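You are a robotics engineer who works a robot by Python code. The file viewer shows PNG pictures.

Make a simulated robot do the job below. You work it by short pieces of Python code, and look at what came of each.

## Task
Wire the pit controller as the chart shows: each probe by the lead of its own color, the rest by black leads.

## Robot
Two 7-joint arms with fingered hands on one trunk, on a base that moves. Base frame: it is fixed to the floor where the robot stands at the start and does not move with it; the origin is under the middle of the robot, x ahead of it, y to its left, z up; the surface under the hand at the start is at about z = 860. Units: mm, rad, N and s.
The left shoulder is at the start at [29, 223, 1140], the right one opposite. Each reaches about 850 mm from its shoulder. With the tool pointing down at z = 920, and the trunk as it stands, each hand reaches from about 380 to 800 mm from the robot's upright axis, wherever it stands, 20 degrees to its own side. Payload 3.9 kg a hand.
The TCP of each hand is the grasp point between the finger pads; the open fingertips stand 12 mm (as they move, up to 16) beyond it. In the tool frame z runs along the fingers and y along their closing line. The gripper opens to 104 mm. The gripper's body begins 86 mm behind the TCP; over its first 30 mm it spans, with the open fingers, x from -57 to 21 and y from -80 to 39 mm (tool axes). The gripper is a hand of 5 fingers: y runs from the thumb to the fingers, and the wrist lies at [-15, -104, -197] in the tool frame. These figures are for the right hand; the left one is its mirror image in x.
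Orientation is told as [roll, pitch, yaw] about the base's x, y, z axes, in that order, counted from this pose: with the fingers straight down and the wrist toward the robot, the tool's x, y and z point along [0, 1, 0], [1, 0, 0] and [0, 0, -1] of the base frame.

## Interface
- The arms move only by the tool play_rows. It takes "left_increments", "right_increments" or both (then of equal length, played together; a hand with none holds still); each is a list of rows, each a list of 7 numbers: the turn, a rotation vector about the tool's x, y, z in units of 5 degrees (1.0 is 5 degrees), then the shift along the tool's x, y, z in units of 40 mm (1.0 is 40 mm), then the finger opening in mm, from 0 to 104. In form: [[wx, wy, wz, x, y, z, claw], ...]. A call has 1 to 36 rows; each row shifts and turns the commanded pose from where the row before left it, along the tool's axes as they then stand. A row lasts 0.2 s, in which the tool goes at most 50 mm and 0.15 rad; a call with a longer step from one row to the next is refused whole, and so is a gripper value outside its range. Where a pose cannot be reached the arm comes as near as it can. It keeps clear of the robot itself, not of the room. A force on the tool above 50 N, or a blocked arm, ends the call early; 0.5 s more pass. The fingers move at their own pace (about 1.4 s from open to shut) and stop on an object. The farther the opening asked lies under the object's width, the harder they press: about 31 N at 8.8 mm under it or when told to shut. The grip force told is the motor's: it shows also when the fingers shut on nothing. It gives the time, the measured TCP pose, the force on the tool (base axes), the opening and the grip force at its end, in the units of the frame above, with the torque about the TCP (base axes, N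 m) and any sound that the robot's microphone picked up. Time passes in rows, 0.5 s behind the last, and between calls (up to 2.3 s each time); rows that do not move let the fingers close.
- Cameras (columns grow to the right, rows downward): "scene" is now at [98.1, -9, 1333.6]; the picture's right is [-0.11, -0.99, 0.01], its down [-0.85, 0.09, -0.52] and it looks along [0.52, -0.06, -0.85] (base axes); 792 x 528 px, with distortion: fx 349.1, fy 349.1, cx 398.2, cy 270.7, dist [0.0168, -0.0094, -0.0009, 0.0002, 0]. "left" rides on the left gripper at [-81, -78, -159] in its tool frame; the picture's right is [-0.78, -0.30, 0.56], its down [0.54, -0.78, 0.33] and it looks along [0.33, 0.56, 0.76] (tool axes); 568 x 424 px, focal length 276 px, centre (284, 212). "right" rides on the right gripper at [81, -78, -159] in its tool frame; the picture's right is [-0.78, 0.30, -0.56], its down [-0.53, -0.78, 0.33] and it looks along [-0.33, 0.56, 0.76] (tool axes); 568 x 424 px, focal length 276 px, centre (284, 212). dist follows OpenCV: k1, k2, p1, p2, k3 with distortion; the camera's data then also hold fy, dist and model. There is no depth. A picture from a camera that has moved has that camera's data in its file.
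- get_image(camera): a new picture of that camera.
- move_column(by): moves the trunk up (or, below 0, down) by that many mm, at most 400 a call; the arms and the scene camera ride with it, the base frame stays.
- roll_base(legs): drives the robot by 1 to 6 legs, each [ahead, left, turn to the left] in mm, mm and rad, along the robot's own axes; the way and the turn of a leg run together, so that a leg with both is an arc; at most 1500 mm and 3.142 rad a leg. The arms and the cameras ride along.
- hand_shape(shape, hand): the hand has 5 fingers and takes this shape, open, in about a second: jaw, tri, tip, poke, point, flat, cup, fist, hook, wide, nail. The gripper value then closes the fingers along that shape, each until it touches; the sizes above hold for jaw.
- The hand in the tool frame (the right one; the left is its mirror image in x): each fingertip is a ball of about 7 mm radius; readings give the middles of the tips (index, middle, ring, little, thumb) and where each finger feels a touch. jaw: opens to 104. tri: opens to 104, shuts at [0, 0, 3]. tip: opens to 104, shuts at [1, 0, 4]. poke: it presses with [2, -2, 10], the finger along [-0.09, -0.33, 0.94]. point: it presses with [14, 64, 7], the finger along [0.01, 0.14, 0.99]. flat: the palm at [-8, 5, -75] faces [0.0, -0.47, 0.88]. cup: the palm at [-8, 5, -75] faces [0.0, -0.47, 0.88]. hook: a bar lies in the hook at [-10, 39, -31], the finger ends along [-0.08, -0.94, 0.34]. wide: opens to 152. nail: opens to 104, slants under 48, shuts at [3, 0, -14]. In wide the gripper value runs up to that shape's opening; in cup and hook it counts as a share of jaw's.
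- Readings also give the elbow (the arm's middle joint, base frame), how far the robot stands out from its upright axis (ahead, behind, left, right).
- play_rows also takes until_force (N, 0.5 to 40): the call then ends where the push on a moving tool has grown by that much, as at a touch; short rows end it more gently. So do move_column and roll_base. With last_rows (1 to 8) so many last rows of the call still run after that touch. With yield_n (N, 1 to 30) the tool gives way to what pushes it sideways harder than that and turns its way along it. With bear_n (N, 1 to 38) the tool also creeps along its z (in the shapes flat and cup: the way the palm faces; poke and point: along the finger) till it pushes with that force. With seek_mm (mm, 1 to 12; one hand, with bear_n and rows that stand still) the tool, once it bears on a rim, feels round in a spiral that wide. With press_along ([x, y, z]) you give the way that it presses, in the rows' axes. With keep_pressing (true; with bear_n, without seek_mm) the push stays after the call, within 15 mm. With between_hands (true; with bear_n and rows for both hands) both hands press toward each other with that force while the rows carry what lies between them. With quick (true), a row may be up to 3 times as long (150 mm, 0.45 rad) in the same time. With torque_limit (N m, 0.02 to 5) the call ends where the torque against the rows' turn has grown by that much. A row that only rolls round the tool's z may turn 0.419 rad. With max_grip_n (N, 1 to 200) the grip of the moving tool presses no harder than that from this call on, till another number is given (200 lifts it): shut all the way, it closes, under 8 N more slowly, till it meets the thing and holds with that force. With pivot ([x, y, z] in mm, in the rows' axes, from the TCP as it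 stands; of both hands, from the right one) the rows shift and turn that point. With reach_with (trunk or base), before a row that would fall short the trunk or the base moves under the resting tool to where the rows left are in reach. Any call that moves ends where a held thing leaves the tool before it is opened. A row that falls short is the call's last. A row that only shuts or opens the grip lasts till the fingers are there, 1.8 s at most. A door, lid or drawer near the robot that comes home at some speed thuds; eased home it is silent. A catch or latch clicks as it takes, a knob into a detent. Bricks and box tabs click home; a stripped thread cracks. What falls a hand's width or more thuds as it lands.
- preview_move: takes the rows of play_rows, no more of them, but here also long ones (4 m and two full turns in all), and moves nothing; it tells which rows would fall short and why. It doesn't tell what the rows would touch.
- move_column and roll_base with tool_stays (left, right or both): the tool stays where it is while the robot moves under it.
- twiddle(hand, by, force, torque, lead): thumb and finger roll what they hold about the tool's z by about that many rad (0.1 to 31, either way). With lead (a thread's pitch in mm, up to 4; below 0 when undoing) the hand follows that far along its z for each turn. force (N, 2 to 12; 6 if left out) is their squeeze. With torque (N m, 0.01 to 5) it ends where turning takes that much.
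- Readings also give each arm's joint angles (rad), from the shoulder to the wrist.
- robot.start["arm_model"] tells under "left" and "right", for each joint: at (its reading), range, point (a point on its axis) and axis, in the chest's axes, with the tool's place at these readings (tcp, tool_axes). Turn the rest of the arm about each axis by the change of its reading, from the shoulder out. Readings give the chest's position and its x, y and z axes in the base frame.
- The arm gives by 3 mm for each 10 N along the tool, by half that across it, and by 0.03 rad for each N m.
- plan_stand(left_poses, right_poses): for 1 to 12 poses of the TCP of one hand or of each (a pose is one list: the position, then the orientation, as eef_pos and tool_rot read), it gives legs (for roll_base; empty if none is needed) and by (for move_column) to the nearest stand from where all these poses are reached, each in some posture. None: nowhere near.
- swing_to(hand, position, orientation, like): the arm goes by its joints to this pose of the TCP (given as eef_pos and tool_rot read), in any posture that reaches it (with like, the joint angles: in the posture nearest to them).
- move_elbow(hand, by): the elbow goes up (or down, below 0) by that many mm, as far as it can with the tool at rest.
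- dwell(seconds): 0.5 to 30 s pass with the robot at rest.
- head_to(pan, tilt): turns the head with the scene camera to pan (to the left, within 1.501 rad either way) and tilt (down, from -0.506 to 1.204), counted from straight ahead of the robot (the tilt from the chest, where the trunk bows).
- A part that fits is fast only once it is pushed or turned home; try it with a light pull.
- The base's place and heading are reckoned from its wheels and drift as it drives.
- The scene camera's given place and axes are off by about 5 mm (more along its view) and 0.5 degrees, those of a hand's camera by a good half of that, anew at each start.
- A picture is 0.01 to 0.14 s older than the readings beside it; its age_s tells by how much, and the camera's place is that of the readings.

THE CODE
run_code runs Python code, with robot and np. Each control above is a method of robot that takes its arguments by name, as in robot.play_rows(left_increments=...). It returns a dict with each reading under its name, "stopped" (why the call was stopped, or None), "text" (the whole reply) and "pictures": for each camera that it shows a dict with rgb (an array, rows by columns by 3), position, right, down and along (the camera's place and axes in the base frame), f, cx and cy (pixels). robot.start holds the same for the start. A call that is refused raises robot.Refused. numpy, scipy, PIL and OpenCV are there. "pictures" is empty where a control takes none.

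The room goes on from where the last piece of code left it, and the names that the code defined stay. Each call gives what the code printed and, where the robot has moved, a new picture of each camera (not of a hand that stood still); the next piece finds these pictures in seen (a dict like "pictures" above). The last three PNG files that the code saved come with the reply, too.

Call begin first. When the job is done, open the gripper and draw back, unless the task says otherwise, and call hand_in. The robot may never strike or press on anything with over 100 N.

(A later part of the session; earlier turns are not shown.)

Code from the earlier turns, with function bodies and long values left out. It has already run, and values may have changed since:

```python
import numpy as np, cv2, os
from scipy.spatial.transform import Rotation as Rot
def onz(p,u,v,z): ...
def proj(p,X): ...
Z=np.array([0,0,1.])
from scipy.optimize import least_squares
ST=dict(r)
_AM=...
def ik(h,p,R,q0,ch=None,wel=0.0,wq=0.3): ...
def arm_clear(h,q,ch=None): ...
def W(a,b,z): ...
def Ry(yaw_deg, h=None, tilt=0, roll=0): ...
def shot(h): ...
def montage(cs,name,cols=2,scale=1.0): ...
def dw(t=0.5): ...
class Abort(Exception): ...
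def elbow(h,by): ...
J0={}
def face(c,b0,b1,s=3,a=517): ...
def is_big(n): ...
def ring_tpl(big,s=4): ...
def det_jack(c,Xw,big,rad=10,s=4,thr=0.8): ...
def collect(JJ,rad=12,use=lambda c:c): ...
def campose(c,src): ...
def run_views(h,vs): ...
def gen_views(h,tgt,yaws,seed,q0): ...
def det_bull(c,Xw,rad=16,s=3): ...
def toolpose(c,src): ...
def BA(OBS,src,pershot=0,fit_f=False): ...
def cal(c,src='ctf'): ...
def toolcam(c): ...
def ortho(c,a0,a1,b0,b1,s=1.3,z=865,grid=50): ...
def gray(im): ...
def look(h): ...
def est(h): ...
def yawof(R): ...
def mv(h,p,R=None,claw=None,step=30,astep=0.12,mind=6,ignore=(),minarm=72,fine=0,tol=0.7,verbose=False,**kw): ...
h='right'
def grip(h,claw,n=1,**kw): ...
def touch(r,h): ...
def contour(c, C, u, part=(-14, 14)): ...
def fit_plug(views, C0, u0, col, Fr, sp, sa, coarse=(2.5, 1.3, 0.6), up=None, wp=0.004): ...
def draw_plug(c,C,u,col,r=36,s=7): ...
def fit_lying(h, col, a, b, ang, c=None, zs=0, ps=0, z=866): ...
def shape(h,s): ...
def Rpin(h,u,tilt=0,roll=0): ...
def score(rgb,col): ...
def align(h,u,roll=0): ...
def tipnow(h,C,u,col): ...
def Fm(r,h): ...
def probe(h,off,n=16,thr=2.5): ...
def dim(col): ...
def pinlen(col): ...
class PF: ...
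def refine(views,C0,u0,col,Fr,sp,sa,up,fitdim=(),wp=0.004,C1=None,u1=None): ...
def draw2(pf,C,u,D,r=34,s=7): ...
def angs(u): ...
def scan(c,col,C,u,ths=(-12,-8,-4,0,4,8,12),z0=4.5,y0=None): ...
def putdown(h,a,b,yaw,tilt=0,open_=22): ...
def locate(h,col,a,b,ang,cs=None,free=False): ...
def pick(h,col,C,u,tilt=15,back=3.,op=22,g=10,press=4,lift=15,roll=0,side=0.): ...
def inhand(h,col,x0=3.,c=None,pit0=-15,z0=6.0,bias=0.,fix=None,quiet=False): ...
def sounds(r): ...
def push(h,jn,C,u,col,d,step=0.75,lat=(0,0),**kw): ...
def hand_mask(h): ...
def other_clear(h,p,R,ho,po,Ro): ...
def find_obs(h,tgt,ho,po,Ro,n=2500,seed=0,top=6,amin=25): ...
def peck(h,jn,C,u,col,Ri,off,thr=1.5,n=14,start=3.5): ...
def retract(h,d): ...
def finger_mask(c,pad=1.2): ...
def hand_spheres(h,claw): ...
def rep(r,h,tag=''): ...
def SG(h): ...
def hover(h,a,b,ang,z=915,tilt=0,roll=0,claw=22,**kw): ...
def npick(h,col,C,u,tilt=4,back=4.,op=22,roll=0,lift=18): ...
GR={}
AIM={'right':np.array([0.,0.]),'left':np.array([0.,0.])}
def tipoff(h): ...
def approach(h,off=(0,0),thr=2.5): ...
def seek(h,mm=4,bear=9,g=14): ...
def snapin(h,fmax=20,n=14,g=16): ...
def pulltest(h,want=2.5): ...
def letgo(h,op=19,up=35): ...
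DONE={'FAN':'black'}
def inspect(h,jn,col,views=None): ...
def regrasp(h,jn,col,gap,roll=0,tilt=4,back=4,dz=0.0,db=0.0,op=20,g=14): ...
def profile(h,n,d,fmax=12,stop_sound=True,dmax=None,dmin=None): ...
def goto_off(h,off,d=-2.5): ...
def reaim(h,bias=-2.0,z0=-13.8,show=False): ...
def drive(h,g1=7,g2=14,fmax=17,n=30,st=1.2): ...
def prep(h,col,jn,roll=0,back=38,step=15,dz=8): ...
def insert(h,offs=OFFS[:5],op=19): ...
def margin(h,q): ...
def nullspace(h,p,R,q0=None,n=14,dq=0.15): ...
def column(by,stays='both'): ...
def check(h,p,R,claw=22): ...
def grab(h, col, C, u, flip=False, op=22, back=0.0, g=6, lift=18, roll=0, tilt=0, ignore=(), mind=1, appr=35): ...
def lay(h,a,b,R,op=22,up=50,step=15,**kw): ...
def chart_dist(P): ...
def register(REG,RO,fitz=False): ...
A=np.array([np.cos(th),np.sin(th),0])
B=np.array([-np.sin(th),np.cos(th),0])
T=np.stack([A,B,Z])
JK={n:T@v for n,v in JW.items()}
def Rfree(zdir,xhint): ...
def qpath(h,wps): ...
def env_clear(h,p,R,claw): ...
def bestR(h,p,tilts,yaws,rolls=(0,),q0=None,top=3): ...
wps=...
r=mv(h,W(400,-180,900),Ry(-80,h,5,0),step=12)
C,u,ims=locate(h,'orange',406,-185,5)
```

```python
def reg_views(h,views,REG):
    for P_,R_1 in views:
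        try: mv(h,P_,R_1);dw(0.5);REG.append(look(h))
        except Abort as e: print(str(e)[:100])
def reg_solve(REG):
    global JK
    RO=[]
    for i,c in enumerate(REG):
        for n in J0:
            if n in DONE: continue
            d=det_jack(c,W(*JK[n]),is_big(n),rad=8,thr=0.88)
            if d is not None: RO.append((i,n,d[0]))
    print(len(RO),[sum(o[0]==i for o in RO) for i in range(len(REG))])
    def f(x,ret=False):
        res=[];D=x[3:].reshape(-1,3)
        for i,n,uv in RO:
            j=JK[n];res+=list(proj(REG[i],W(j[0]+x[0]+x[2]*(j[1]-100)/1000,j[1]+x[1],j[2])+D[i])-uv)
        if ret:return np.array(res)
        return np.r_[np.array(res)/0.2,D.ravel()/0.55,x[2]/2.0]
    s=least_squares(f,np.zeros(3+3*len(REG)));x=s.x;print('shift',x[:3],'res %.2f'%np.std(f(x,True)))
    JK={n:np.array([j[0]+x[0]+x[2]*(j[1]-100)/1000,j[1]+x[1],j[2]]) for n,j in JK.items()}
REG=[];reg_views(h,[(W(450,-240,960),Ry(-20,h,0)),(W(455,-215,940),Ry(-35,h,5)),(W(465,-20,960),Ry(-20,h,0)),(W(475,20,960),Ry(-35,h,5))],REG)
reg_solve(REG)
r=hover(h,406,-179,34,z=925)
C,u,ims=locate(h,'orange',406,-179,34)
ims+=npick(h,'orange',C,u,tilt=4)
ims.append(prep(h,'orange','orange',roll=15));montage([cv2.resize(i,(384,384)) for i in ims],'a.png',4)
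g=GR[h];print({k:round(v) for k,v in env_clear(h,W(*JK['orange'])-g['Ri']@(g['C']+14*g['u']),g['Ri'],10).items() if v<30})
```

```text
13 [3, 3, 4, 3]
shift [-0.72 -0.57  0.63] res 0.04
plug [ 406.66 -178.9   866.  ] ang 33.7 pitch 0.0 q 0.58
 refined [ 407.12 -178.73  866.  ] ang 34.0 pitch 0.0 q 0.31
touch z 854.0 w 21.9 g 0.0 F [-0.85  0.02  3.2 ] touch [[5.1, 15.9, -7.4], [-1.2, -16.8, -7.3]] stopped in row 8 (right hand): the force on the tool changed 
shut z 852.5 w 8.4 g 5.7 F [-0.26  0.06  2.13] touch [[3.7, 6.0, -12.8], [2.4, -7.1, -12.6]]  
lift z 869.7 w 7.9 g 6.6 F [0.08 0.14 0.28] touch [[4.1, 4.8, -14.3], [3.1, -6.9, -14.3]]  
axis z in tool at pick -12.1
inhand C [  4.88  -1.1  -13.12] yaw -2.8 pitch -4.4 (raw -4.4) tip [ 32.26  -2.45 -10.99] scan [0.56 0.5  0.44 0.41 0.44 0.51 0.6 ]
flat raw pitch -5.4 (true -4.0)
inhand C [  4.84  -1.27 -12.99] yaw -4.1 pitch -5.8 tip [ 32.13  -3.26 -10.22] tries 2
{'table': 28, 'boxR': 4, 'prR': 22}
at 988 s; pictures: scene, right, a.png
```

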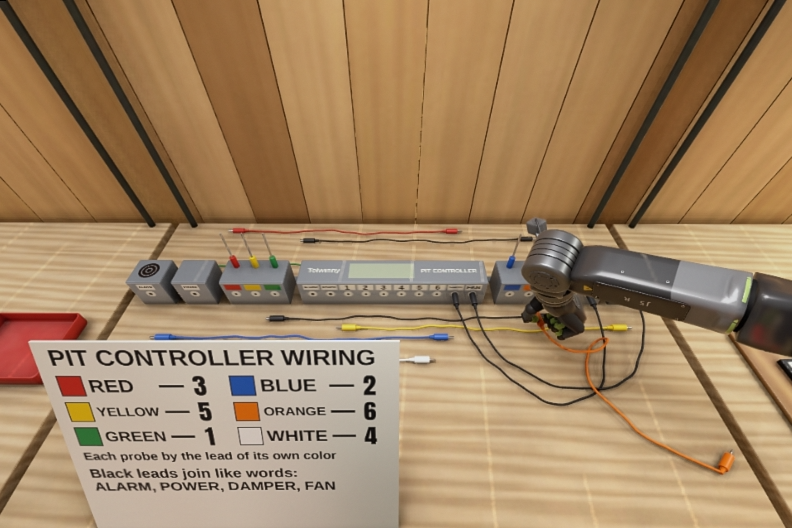

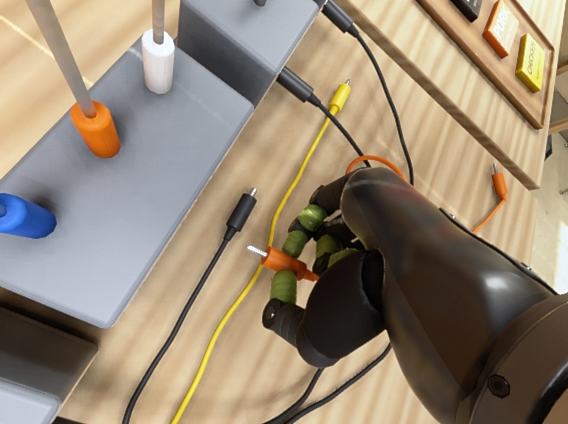

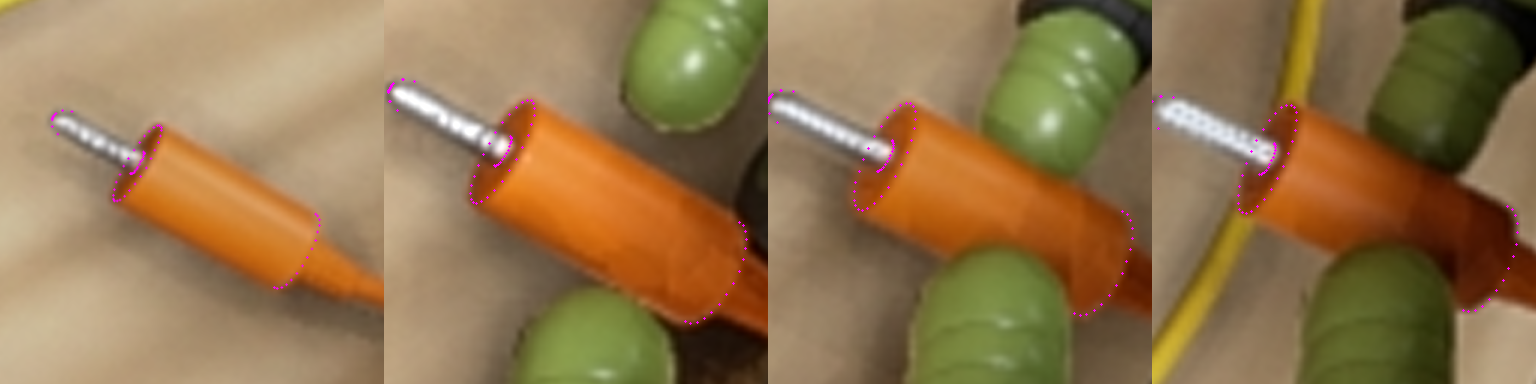

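```python
_reaim=reaim
def reaim(h,bias=None,z0=-13.3,show=False):
    return _reaim(h,bias=(-1.5 if GR[h]['col']=='black' else 0.5) if bias is None else bias,z0=z0)
AIM['right']=np.array([-0.9,0.8])
im=reaim(h)
insert(h)
```

```text
inhand C [  5.2   -1.39 -13.18] yaw -5.4 pitch -3.3 tip [ 32.53  -3.97 -11.6 ] tries 2
try (0, 0) [-2.71 -1.39  1.52]
snap -0.9:-0.1 0.3:1.4 1.1:3.0 0.6:3.5 0.7:5.3 G 3.6:0.6(2.1,0.8) 5.1:2.4(1.6,0.9) 5.1:3.7(1.8,1.2) 5.4:5.0(1.5,0.7) 4.9:6.9(1.1,0.6) 7.3:6.9 7.8:7.5 8.4:9.8(1.2,-0.6) 9.0:9.7 10.3:10.9 11.0:12.1 11.7:13.1(0.0,-1.1) 15.3:9.8 | tip [15.27  0.03  0.49] F [-9.8  -0.49 -0.03] w 5.0 ['heard: snap'] 
pull 14.9:-6.3 14.4:-3.5 14.1:-2.5 13.5:1.3 12.7:4.3 | tip [12.72  0.63  1.36] F [ 4.27 -0.08 -1.75] 
SEATED orange (array([13.55,  0.1 ,  1.57]), array([ 1.27, -0.29, -2.87]))
at 1024 s; pictures: scene, right
```

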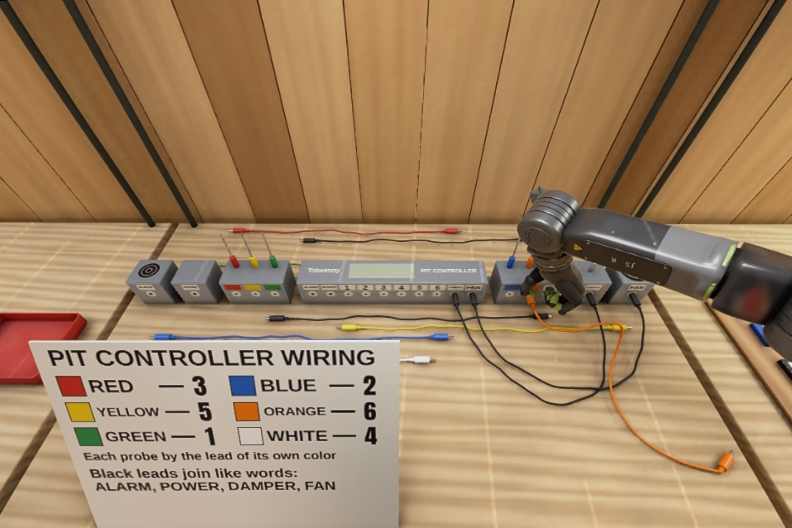

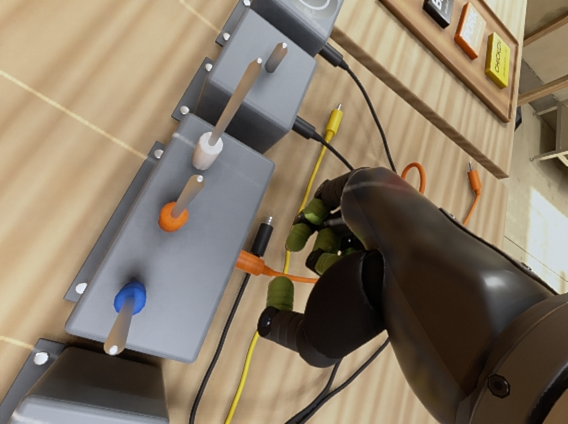

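```python
AIM['right']=np.array([-0.3,0.8])
def sloc(u1,v1,u2,v2,c=None,z=866):
    c=c or shot('scene');a_,b_=T@onz(c,u1,v1,z),T@onz(c,u2,v2,z);an=np.degrees(np.arctan2(*(b_-a_)[1::-1]));print(a_,an);return a_[0],a_[1],an
a,b,an=sloc(725,462,733,450)
r=mv(h,W(380,-300,980),Ry(-110,h));r=hover(h,a,b,an,z=925)
C,u,ims=locate(h,'orange',a,b,an,free=True);montage(ims,'a.png',1)
```

```text
[ 202.74 -402.43  866.  ] -54.12021696077635
plug [ 206.95 -412.92  868.44] ang -52.1 pitch 3.0 q 0.55
 refined [ 207.64 -413.7   869.23] ang -52.8 pitch 1.9 q 0.42
at 1029 s; pictures: scene, right, a.png
```

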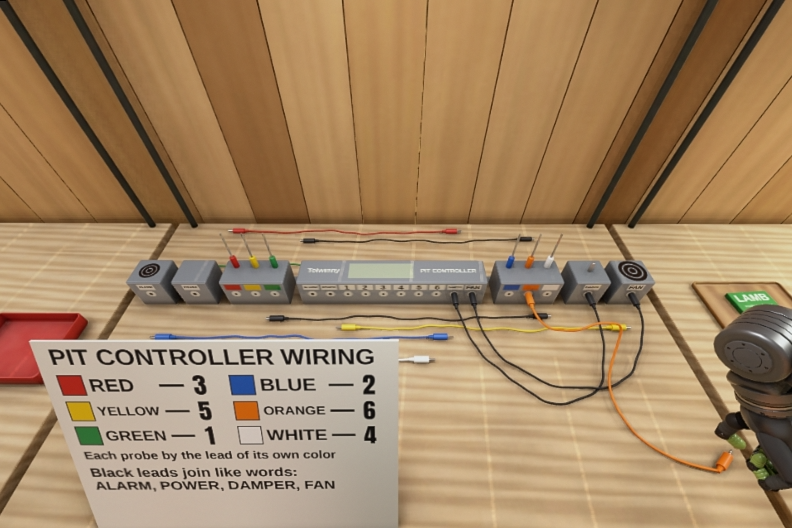

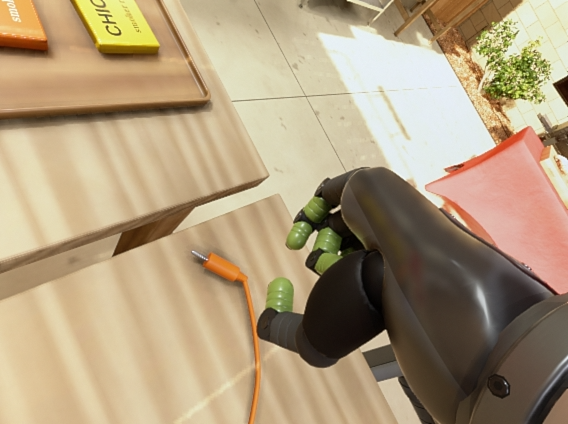

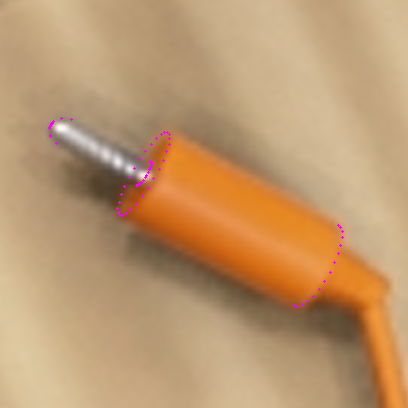

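```python
C,u,ims=locate(h,'orange',206,-412,-52.5)
ims+=npick(h,'orange',C,u,tilt=4);montage([cv2.resize(i,(384,384)) for i in ims],'a.png',3)
for rl in (-16,-20,-24):
    R=Rot.from_rotvec(B*np.radians(-4)).as_matrix()@Ry(-90,h,0,rl)
    for d in (18,70):
        p=W(*JK['c6'])-d*A-R@np.array([3,-1.2,-13.5]);q,er=ik(h,p,R,[1.3,0.3,-1.8,1.5,-2.0,1.8,-0.3],wq=1)
        print(rl,d,{k:round(v) for k,v in env_clear(h,p,R,10).items() if v<40},q,'err %.1f margin %.2f arm %.0f'%(er,margin(h,q),arm_clear(h,q)))
```

```text
plug [ 205.93 -412.93  866.  ] ang -52.8 pitch 0.0 q 0.54
 refined [ 206.15 -413.48  866.  ] ang -53.5 pitch 0.0 q 0.41
touch z 852.9 w 21.7 g 0.1 F [-0.23  0.34 -0.2 ] touch [] stopped in row 8 (right hand): the force on the tool changed 
shut z 852.0 w 10.2 g 6.2 F [-0.69 -0.1   2.6 ] touch [[4.1, 8.1, -12.5], [3.1, -6.6, -15.1]]  
lift z 870.1 w 8.0 g 5.5 F [0.08 0.21 0.08] touch [[2.7, 4.7, -14.4], [2.9, -7.4, -14.9]]  
axis z in tool at pick -12.7
inhand C [  6.37  -0.91 -12.92] yaw -4.1 pitch -3.9 (raw -3.9) tip [ 33.73  -2.89 -11.06] scan [0.46 0.43 0.4  0.4  0.41 0.46 0.54]
flat raw pitch -7.5 (true -4.0)
-16 18 {'table': 26, 'ctrl': 6, 'plugs': 1} [ 1.28 -0.12 -1.94  0.87 -2.08  1.93 -0.47] err 0.0 margin 0.08 arm 121
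-16 70 {'table': 26, 'plugs': 24} [ 1.29 -0.04 -1.95  1.17 -2.    2.01 -0.26] err 0.0 margin 0.00 arm 108
-20 18 {'table': 24, 'ctrl': 6, 'plugs': 3} [ 1.26 -0.18 -1.97  0.79 -2.1   1.96 -0.5 ] err 0.0 margin 0.05 arm 110
-20 70 {'table': 24, 'plugs': 25} [ 1.32 -0.1  -2.04  1.1  -1.94  2.01 -0.26] err 0.0 margin 0.00 arm 103
-24 18 {'table': 22, 'ctrl': 7, 'plugs': 5} [ 1.23 -0.23 -2.01  0.68 -2.13  1.98 -0.54] err 0.0 margin 0.02 arm 97
-24 70 {'table': 22, 'plugs': 26} [ 1.33 -0.16 -2.14  1.03 -1.88  2.01 -0.27] err 0.0 margin 0.00 arm 95
at 1036 s; pictures: scene, right, a.png
```

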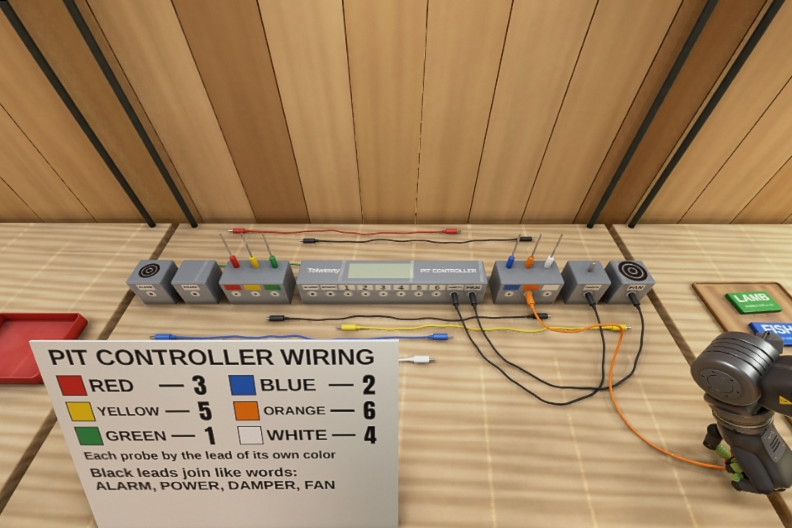

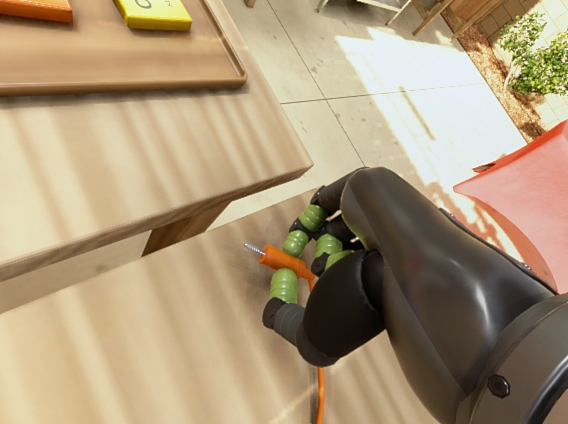

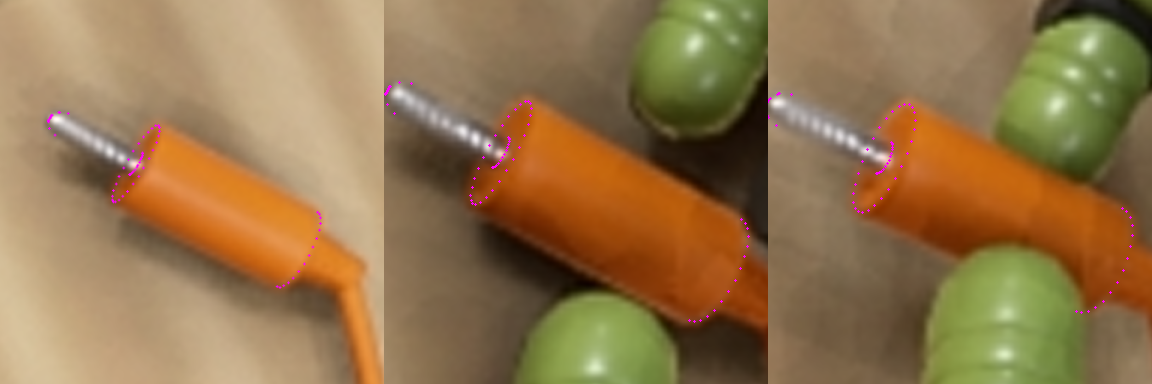

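```python
import inspect as _ins
print(DONE, GR.get('right'))
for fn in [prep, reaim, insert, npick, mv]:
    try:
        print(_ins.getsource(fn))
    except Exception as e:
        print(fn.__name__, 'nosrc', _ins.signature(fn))
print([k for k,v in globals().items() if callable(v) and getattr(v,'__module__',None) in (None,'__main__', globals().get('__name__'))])
shot('scene')
```

```text
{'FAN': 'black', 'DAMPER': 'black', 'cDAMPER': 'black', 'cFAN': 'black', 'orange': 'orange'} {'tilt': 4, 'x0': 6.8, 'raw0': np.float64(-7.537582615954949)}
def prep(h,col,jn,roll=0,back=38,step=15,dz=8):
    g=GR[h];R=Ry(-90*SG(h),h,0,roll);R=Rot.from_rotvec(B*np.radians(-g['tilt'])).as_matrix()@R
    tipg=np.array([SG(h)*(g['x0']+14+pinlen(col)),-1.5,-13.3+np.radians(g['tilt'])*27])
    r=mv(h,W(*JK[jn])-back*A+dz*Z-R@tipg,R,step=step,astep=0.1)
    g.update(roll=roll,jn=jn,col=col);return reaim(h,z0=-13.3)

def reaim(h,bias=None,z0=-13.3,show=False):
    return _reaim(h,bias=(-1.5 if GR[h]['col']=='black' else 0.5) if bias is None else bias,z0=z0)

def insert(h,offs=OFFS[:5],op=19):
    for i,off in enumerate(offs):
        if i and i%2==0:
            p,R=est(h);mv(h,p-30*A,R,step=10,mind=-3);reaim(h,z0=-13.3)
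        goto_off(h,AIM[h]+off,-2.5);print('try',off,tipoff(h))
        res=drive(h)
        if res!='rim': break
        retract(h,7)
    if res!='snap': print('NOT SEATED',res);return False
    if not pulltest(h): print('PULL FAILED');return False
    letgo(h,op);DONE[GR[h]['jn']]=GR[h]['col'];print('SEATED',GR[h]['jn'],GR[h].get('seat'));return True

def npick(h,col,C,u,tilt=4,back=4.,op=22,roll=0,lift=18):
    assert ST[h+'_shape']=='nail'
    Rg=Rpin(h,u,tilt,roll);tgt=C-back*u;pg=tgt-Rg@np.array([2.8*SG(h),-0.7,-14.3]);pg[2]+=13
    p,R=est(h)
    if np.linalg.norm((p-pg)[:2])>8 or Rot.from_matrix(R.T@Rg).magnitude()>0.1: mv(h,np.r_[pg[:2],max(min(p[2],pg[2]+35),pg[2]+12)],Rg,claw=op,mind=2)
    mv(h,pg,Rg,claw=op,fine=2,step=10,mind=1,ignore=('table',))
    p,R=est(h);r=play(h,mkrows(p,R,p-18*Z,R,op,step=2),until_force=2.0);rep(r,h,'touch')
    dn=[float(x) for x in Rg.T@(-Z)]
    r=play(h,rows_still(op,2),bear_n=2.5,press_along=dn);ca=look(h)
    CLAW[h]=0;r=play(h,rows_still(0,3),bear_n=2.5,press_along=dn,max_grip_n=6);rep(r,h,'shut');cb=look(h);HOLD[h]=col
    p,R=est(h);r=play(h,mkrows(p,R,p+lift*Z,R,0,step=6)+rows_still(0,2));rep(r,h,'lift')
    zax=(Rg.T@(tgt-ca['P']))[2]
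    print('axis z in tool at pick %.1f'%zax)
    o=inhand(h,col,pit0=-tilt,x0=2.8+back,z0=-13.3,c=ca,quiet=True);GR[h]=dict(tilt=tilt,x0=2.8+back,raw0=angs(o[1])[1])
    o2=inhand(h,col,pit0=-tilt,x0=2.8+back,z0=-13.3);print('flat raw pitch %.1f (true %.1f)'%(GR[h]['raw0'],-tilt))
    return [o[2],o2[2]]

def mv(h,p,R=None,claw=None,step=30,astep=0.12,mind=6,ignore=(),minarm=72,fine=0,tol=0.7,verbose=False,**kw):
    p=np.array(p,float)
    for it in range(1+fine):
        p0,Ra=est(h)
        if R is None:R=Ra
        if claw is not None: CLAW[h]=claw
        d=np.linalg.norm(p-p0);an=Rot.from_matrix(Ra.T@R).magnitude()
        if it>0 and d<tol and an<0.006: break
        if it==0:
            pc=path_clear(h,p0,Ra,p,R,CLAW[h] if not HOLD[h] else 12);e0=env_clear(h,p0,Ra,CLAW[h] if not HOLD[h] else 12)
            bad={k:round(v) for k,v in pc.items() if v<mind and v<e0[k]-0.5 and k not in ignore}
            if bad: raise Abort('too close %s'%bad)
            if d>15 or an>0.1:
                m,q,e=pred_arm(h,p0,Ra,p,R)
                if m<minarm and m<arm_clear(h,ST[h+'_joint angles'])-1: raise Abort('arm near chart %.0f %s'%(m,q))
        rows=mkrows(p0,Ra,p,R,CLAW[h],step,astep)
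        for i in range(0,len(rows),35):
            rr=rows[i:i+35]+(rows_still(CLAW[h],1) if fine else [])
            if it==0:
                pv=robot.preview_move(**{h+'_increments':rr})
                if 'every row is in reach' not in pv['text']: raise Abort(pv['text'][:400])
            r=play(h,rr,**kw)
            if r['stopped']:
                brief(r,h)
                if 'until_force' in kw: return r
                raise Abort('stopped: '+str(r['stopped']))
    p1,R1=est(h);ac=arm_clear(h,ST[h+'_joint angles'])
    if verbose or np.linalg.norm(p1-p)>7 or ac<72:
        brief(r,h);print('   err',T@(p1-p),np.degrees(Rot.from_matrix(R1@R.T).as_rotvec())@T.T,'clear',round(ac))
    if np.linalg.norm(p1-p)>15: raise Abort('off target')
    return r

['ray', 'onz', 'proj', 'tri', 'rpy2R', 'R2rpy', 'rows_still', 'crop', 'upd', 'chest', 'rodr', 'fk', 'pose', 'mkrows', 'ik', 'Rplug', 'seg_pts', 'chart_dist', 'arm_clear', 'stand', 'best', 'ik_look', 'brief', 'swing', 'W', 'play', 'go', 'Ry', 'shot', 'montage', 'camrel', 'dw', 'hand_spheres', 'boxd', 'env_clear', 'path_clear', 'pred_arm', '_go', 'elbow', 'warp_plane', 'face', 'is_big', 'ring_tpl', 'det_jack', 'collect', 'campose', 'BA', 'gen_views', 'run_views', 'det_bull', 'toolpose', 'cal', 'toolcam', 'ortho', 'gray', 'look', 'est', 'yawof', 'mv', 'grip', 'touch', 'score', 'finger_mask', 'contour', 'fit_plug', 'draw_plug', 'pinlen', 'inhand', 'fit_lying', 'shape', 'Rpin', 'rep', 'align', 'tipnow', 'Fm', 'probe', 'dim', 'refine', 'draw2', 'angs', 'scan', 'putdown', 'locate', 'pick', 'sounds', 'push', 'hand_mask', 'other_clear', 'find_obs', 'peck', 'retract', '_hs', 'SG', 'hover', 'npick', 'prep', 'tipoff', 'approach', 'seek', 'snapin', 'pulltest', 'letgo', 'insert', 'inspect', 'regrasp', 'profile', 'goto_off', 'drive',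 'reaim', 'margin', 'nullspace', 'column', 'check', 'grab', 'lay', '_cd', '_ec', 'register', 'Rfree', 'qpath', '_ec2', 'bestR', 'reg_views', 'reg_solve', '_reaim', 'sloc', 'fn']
at 1036 s; pictures: none, as the robot has not moved
```

```python
print(T@est('right')[0], ST['right_joint angles'])
c=shot('scene');from PIL import Image
Image.fromarray(c['rgb']).resize((1584,1056),Image.LANCZOS).save('s.png')
```

```text
[ 202.68 -409.3   870.81] [1.154, 1.461, -1.834, 1.918, -1.998, 1.599, -0.035]
at 1036 s; pictures: s.png
```

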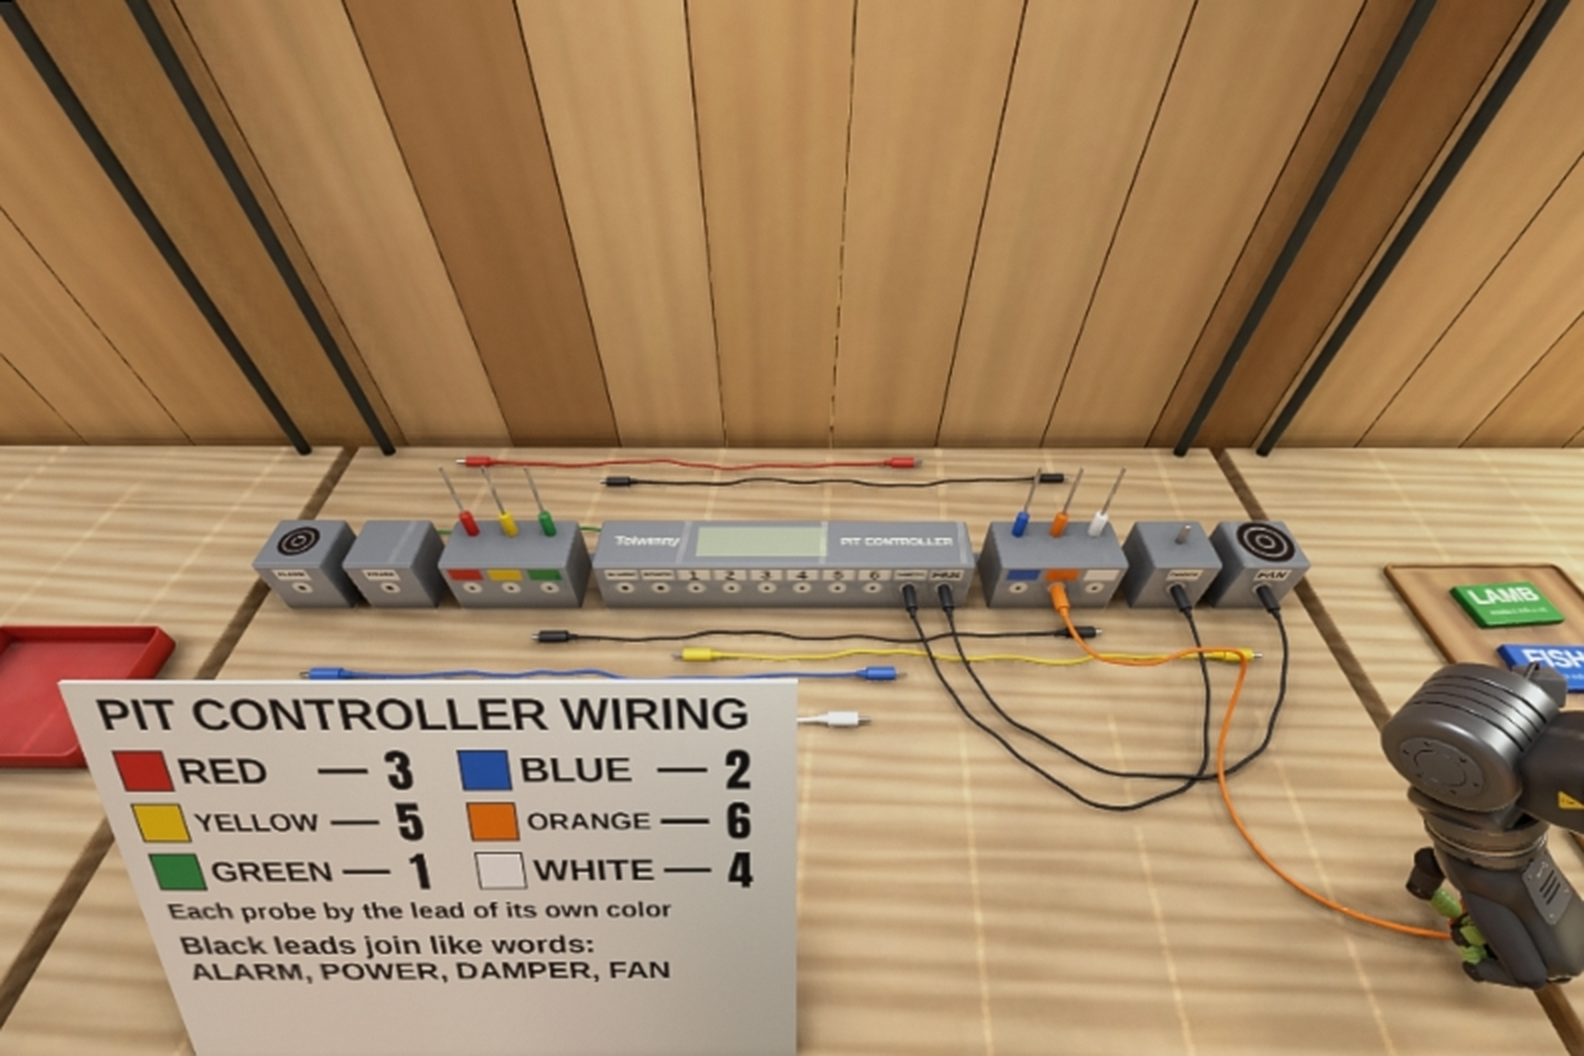

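```python
def inspose(h,col,jn,roll,back=0,dz=0,tilt=4,x0=6.8):
    R=Ry(-90*SG(h),h,0,roll);R=Rot.from_rotvec(B*np.radians(-tilt)).as_matrix()@R
    tipg=np.array([SG(h)*(x0+14+pinlen(col)),-1.5,-13.3+np.radians(tilt)*27])
    return W(*JK[jn])-back*A+dz*Z-R@tipg,R
h='right'
for roll in (-17,-20):
  for back in (-pinlen('orange'),3,30):
    p,R=inspose(h,'orange','c6',roll,back);print(roll,back,T@p);check(h,p,R,12)
p,R=inspose(h,'orange','c6',-19,20)
q,e=ik(h,p,R,ST[h+'_joint angles'],wq=1)
for o in nullspace(h,p,R,q): print(o[0].round(2),round(o[1],2),round(o[2]),o[3].round())
print(ST['chest position'],_AM[h]['lo'] if isinstance(_AM[h],dict) and 'lo' in _AM[h] else _AM[h])
```

```text
-17 -13.5 [495.84  16.02 887.26]
{'table': 25, 'ctrl': 6, 'plugs': 1} q [ 1.27 -0.13 -1.93  0.85 -2.11  1.95 -0.49] err 0.0 margin 0.06 arm 118
-17 3 [479.34  16.02 887.26]
{'table': 25, 'ctrl': 22, 'plugs': 1} q [ 1.27 -0.1  -1.92  0.96 -2.09  1.98 -0.42] err 0.0 margin 0.02 arm 117
-17 30 [452.34  16.02 887.26]
{'table': 25, 'plugs': 17} q [ 1.29 -0.06 -1.95  1.11 -2.02  2.01 -0.3 ] err 0.0 margin 0.00 arm 110
-20 -13.5 [495.82  15.48 887.52]
{'table': 24, 'ctrl': 6, 'plugs': 3} q [ 1.25 -0.17 -1.95  0.78 -2.12  1.97 -0.51] err 0.0 margin 0.04 arm 109
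-20 3 [479.32  15.48 887.52]
{'table': 24, 'ctrl': 22, 'plugs': 3} q [ 1.25 -0.13 -1.94  0.9  -2.11  2.01 -0.44] err 0.0 margin 0.00 arm 111
-20 30 [452.32  15.48 887.52]
{'table': 24, 'plugs': 18} q [ 1.3  -0.11 -2.02  1.06 -1.97  2.01 -0.3 ] err 0.0 margin 0.00 arm 105
[ 1.46 -0.94 -3.92  1.02 -0.02  1.2  -0.81] -1.36 42 [ 211.  143. 1238.]
[ 1.52 -0.9  -3.77  1.02 -0.15  1.21 -0.75] -1.21 50 [ 222.  136. 1248.]
[ 1.57 -0.85 -3.62  1.02 -0.28  1.22 -0.68] -1.06 58 [ 233.  126. 1257.]
[ 1.61 -0.79 -3.47  1.02 -0.42  1.24 -0.61] -0.91 66 [ 245.  114. 1265.]
[ 1.63 -0.72 -3.32  1.02 -0.57  1.28 -0.54] -0.76 73 [ 258.  100. 1271.]
[ 1.64 -0.64 -3.17  1.02 -0.73  1.33 -0.48] -0.61 80 [ 272.   82. 1274.]
[ 1.64 -0.56 -3.02  1.02 -0.89  1.39 -0.41] -0.46 87 [ 285.   63. 1274.]
[ 1.62 -0.48 -2.87  1.02 -1.06  1.47 -0.36] -0.31 91 [ 297.   42. 1270.]
[ 1.59 -0.4  -2.72  1.02 -1.22  1.55 -0.32] -0.16 95 [ 307.   20. 1262.]
[ 1.55 -0.32 -2.57  1.02 -1.38  1.64 -0.3 ] -0.01 99 [ 314.   -1. 1250.]
[ 1.49 -0.25 -2.42  1.02 -1.54  1.74 -0.29] 0.14 103 [ 319.  -20. 1235.]
[ 1.43 -0.19 -2.27  1.02 -1.7   1.83 -0.29] 0.17 106 [ 321.  -38. 1216.]
[ 1.36 -0.14 -2.12  1.02 -1.86  1.92 -0.31] 0.08 108 [ 319.  -52. 1196.]
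[ 1.28 -0.1  -1.97  1.02 -2.03  2.01 -0.35] -0.0 110 [ 315.  -63. 1175.]
[ 1.2  -0.07 -1.82  1.02 -2.21  2.08 -0.4 ] -0.08 111 [ 308.  -71. 1153.]
[ 1.12 -0.06 -1.67  1.02 -2.4   2.15 -0.47] -0.14 112 [ 299.  -75. 1131.]
[ 1.04 -0.05 -1.52  1.02 -2.6   2.2  -0.56] -0.2 112 [ 288.  -76. 1110.]
[ 0.96 -0.06 -1.37  1.02 -2.81  2.24 -0.66] -0.23 110 [ 275.  -73. 1091.]
[ 0.88 -0.09 -1.22  1.02 -3.03  2.26 -0.77] -0.25 107 [ 261.  -66. 1073.]
[ 0.8  -0.12 -1.07  1.02 -3.26  2.26 -0.89] -0.4 102 [ 246.  -56. 1057.]
[ 0.73 -0.17 -0.92  1.02 -3.49  2.24 -1.  ] -0.63 94 [ 230.  -43. 1044.]
[ 0.66 -0.22 -0.77  1.02 -3.71  2.2  -1.11] -0.85 83 [ 213.  -26. 1034.]
[ 0.61 -0.29 -0.62  1.02 -3.92  2.14 -1.2 ] -1.06 69 [ 198.   -7. 1028.]
[ 0.56 -0.37 -0.47  1.02 -4.12  2.07 -1.27] -1.26 53 [ 183.   13. 1027.]
[ 0.52 -0.45 -0.32  1.02 -4.3   1.98 -1.32] -1.44 35 [ 170.   35. 1030.]
[ 0.5  -0.53 -0.17  1.02 -4.47  1.89 -1.35] -1.61 17 [ 159.   56. 1036.]
[ 0.49 -0.61 -0.02  1.02 -4.63  1.81 -1.36] -1.76 1 [ 151.   76. 1047.]
[9.7, 116.1, 1273.3] {'at': array([ 1.54,  0.97, -0.67,  1.91, -1.88,  1.92, -2.44]), 'P': array([[  38.2, -152.6,    0.7],
       [  38.1, -222.2,    0.7],
       [  93.8, -303.1,   -0.9],
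       [ 234.5, -485. ,   10.5],
       [ 279.4, -439.3,   85.8],
       [ 344.5, -314.3,  235.5],
       [ 380.6, -314.4,  193.9]]), 'ax': array([[-0.  , -1.  ,  0.  ],
       [-0.03, -0.  , -1.  ],
       [ 0.57, -0.82, -0.02],
       [-0.63, -0.44,  0.64],
       [ 0.32,  0.61,  0.73],
       [-0.49,  0.76, -0.42],
       [ 0.65, -0.  , -0.76]]), 'tcp': array([ 462.2, -299.5,   45.8]), 'R': array([[ 0.  ,  1.  ,  0.07],
       [ 1.  ,  0.  , -0.  ],
       [-0.  ,  0.07, -1.  ]]), 'rng': array([[-1.15,  2.97],
       [-0.4 ,  2.57],
       [-2.57,  2.57],
       [ 0.03,  2.51],
       [-2.86,  2.86],
       [-2.01,  2.01],
       [-3.  ,  3.  ]])}
at 1036 s; pictures: none, as the robot has not moved
```

```python
p,R=est(h)
wps=[(W(220,-400,930),R),(W(330,-230,950),Ry(-110,h,4)),(W(410,-60,930),Ry(-90,h,4,-8))]
qpath(h,wps)
for P_,R_1 in wps: mv(h,P_,R_1,step=25)
rep(dw(0.5),h,'at');print(ST['right_joint angles'])
```

```text
[ 220. -400.  930.] [ 1.26  1.5  -1.75  1.99 -1.93  1.77 -0.07] e 0.0 margin 0.24 arm 377 wrist [ 286. -314. 1126.] elbow [  41. -436. 1258.] {'table': 18}
[ 330. -230.  950.] [ 1.33  0.99 -1.73  2.07 -1.99  1.96 -0.09] e 0.0 margin 0.05 arm 236 wrist [ 339. -122. 1146.] elbow [ 193. -375. 1225.] {}
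[410. -60. 930.] [ 1.39  0.34 -1.87  1.69 -1.99  2.01 -0.16] e 0.0 margin 0.00 arm 111 wrist [ 382.   71. 1109.] elbow [ 313. -206. 1211.] {}
at z 928.8 w 7.2 g 6.4 F [0.38 0.25 0.  ] touch [[2.7, 4.8, -14.5], [3.4, -6.6, -14.7]]  
[1.576, 0.278, -2.103, 1.707, -1.799, 1.813, -0.089]
at 1043 s; pictures: scene, right
```

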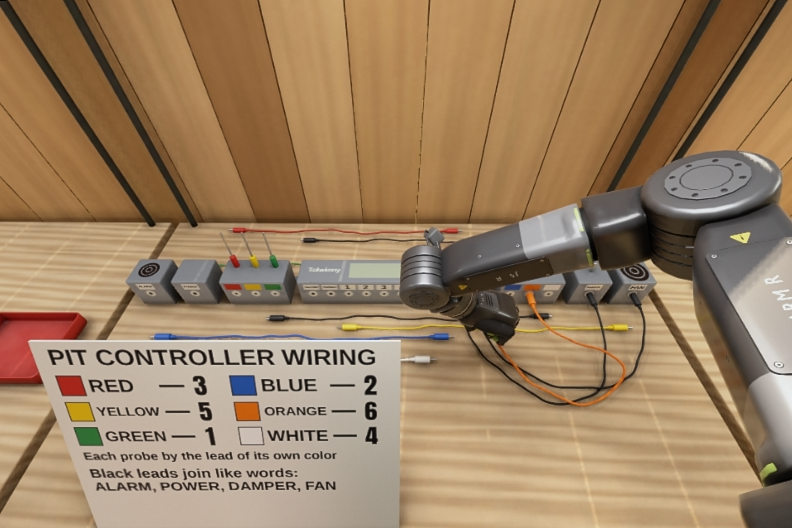

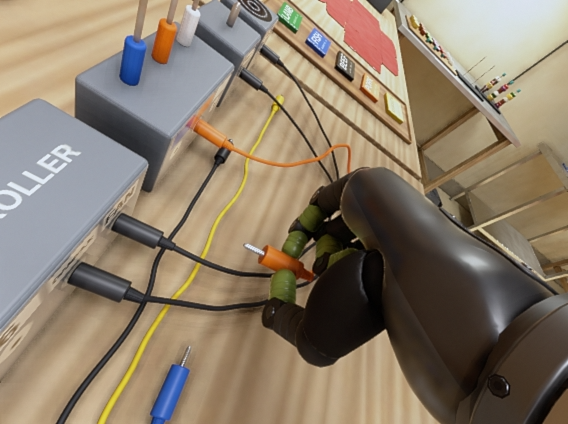

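```python
im=prep(h,'orange','c6',roll=-19);print(ST['right_joint angles'],tipoff(h));montage([im],'a.png',1)
```

```text
inhand C [  7.31  -1.82 -13.09] yaw -4.7 pitch -1.6 tip [ 34.71  -4.09 -12.3 ] tries 2
[1.36, -0.084, -2.056, 1.152, -1.888, 1.995, -0.236] [-37.48   2.69   8.51]
at 1048 s; pictures: scene, right, a.png
```

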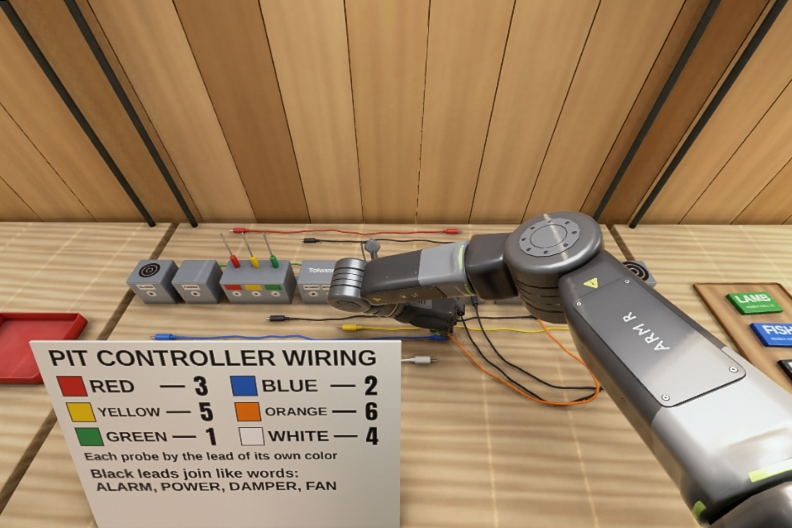

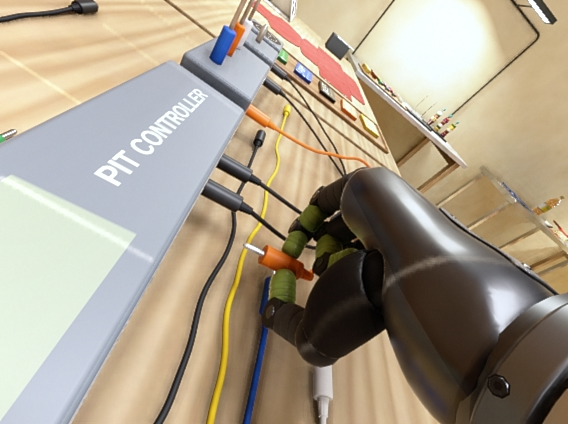

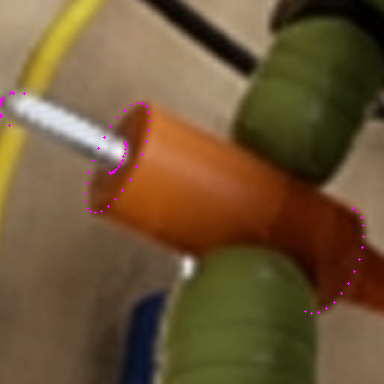

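```python
elbow(h,30);print(ST['right_joint angles'],arm_clear(h,ST['right_joint angles']))
g=GR[h];tip=g['C']+g['u']*(14+pinlen(g['col']))
for d in (-2.5,13.5): check(h,W(*JK['c6'])+W(d,*AIM[h])-g['Ri']@tip,g['Ri'],12)
```

```text
stop None | T [445.25  15.9  894.4 ] rpy [0.075, -0.331, -1.941] F [-0.51  0.24  0.  ] w 7.2 g 6.2 q [1.454, -0.152, -2.246, 1.143, -1.689, 1.862, -0.206]
  >> ['right_touch: [[3.5, 4.5, -13.0], -, -, -, [2.7, -7.6, -15.5]]']
  elbow [ 324.24  -51.9  1226.5 ] clear 103
[1.454, -0.152, -2.246, 1.143, -1.689, 1.862, -0.206] 102.82939836261193
{'table': 26, 'ctrl': 23, 'plugs': 3} q [ 1.39 -0.22 -2.26  0.84 -1.69  1.85 -0.38] err 0.0 margin 0.16 arm 111
{'table': 26, 'ctrl': 8, 'plugs': 3} q [ 1.36 -0.26 -2.27  0.71 -1.71  1.84 -0.47] err 0.0 margin 0.14 arm 109
at 1049 s; pictures: scene
```

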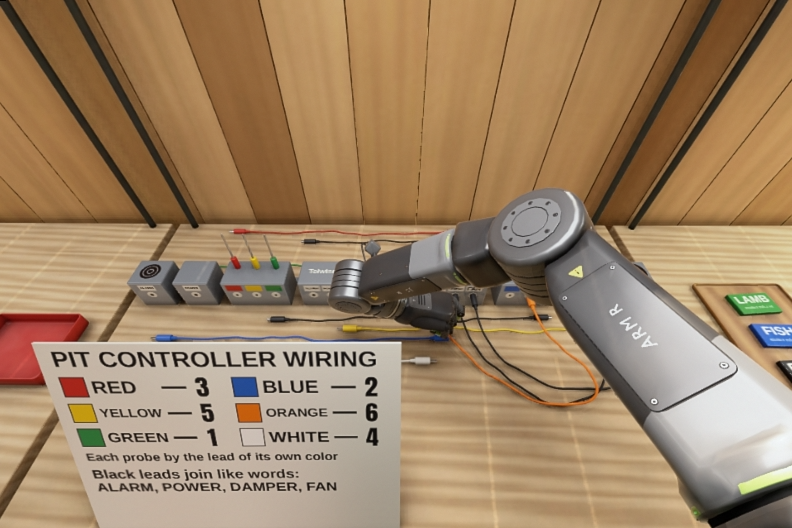

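```python
im=reaim(h);ok=insert(h);montage([im],'a.png',1)
```

```text
inhand C [  7.3   -1.82 -13.09] yaw -4.7 pitch -1.6 tip [ 34.7   -4.09 -12.3 ] tries 2
try (0, 0) [-2.07 -0.61  0.96]
jam -1.1:-0.1 0.4:0.7 0.1:3.2 0.2:4.2 1.6:4.7 4.4:2.4 4.7:3.2 G 4.9:6.3 6.1:8.6(0.0,1.4) 5.8:8.7(0.2,1.2) 6.7:10.2(-0.0,2.0) 7.2:11.5(0.6,2.2) 8.0:12.8(0.1,2.2) 10.8:11.7(0.4,2.8) 12.0:11.8(1.0,3.1) 12.2:12.3(1.6,0.9) 13.0:12.7(0.4,1.7) 13.4:14.2(1.0,1.9) 16.9:10.7(1.2,0.8) 17.8:10.9(1.4,0.3) 19.4:8.4(2.3,-0.1) 20.1:8.0(1.6,-0.0) | tip [20.14  4.93  6.29] F [-7.96  1.58 -0.03] w 3.8  
NOT SEATED jam
at 1079 s; pictures: scene, right, a.png
```

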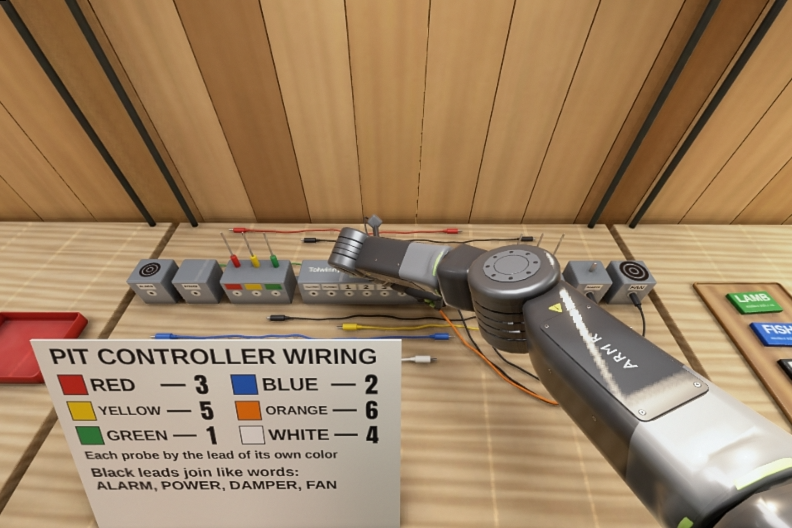

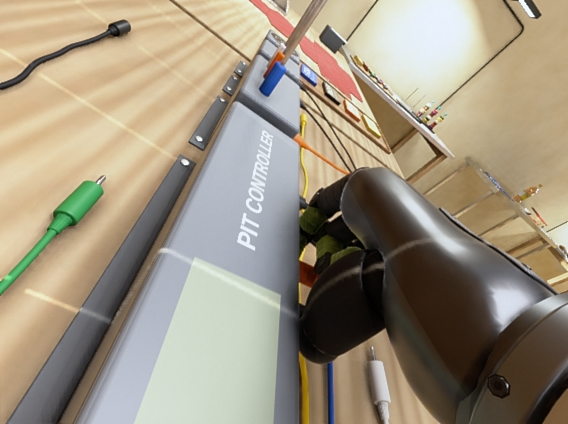

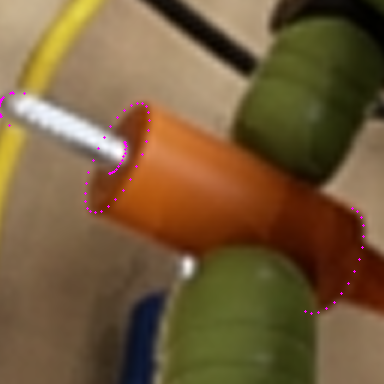

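```python
r=retract(h,5);rep(dw(0.5),h,'eased');print(tipoff(h),ST['right_fingertips'])
c=look(h);s=shot('scene')
i1=Image.fromarray(c['rgb'][180:380,230:430]).resize((800,800),Image.LANCZOS)
g_=(255*(np.asarray(i1)/255.)**0.55).astype(np.uint8);Image.fromarray(g_).save('a.png')
Image.fromarray(s['rgb'][260:360,380:500]).resize((960,800),Image.LANCZOS).save('b.png')
```

```text
eased z 894.8 w 4.3 g 14.1 F [-1.54 -0.   -0.42] touch [[3.3, 5.8, -12.4], [-7.8, -4.7, -34.1], [3.2, -7.4, -14.8]]  
[18.6   4.27  7.08] [[4.1, 7.7, -14.9], [-8.7, -2.1, -59.8], [-24.2, -3.9, -65.8], [-37.3, -6.4, -70.1], [4.4, -10.6, -13.6]]
at 1080 s; pictures: scene, a.png, b.png
```

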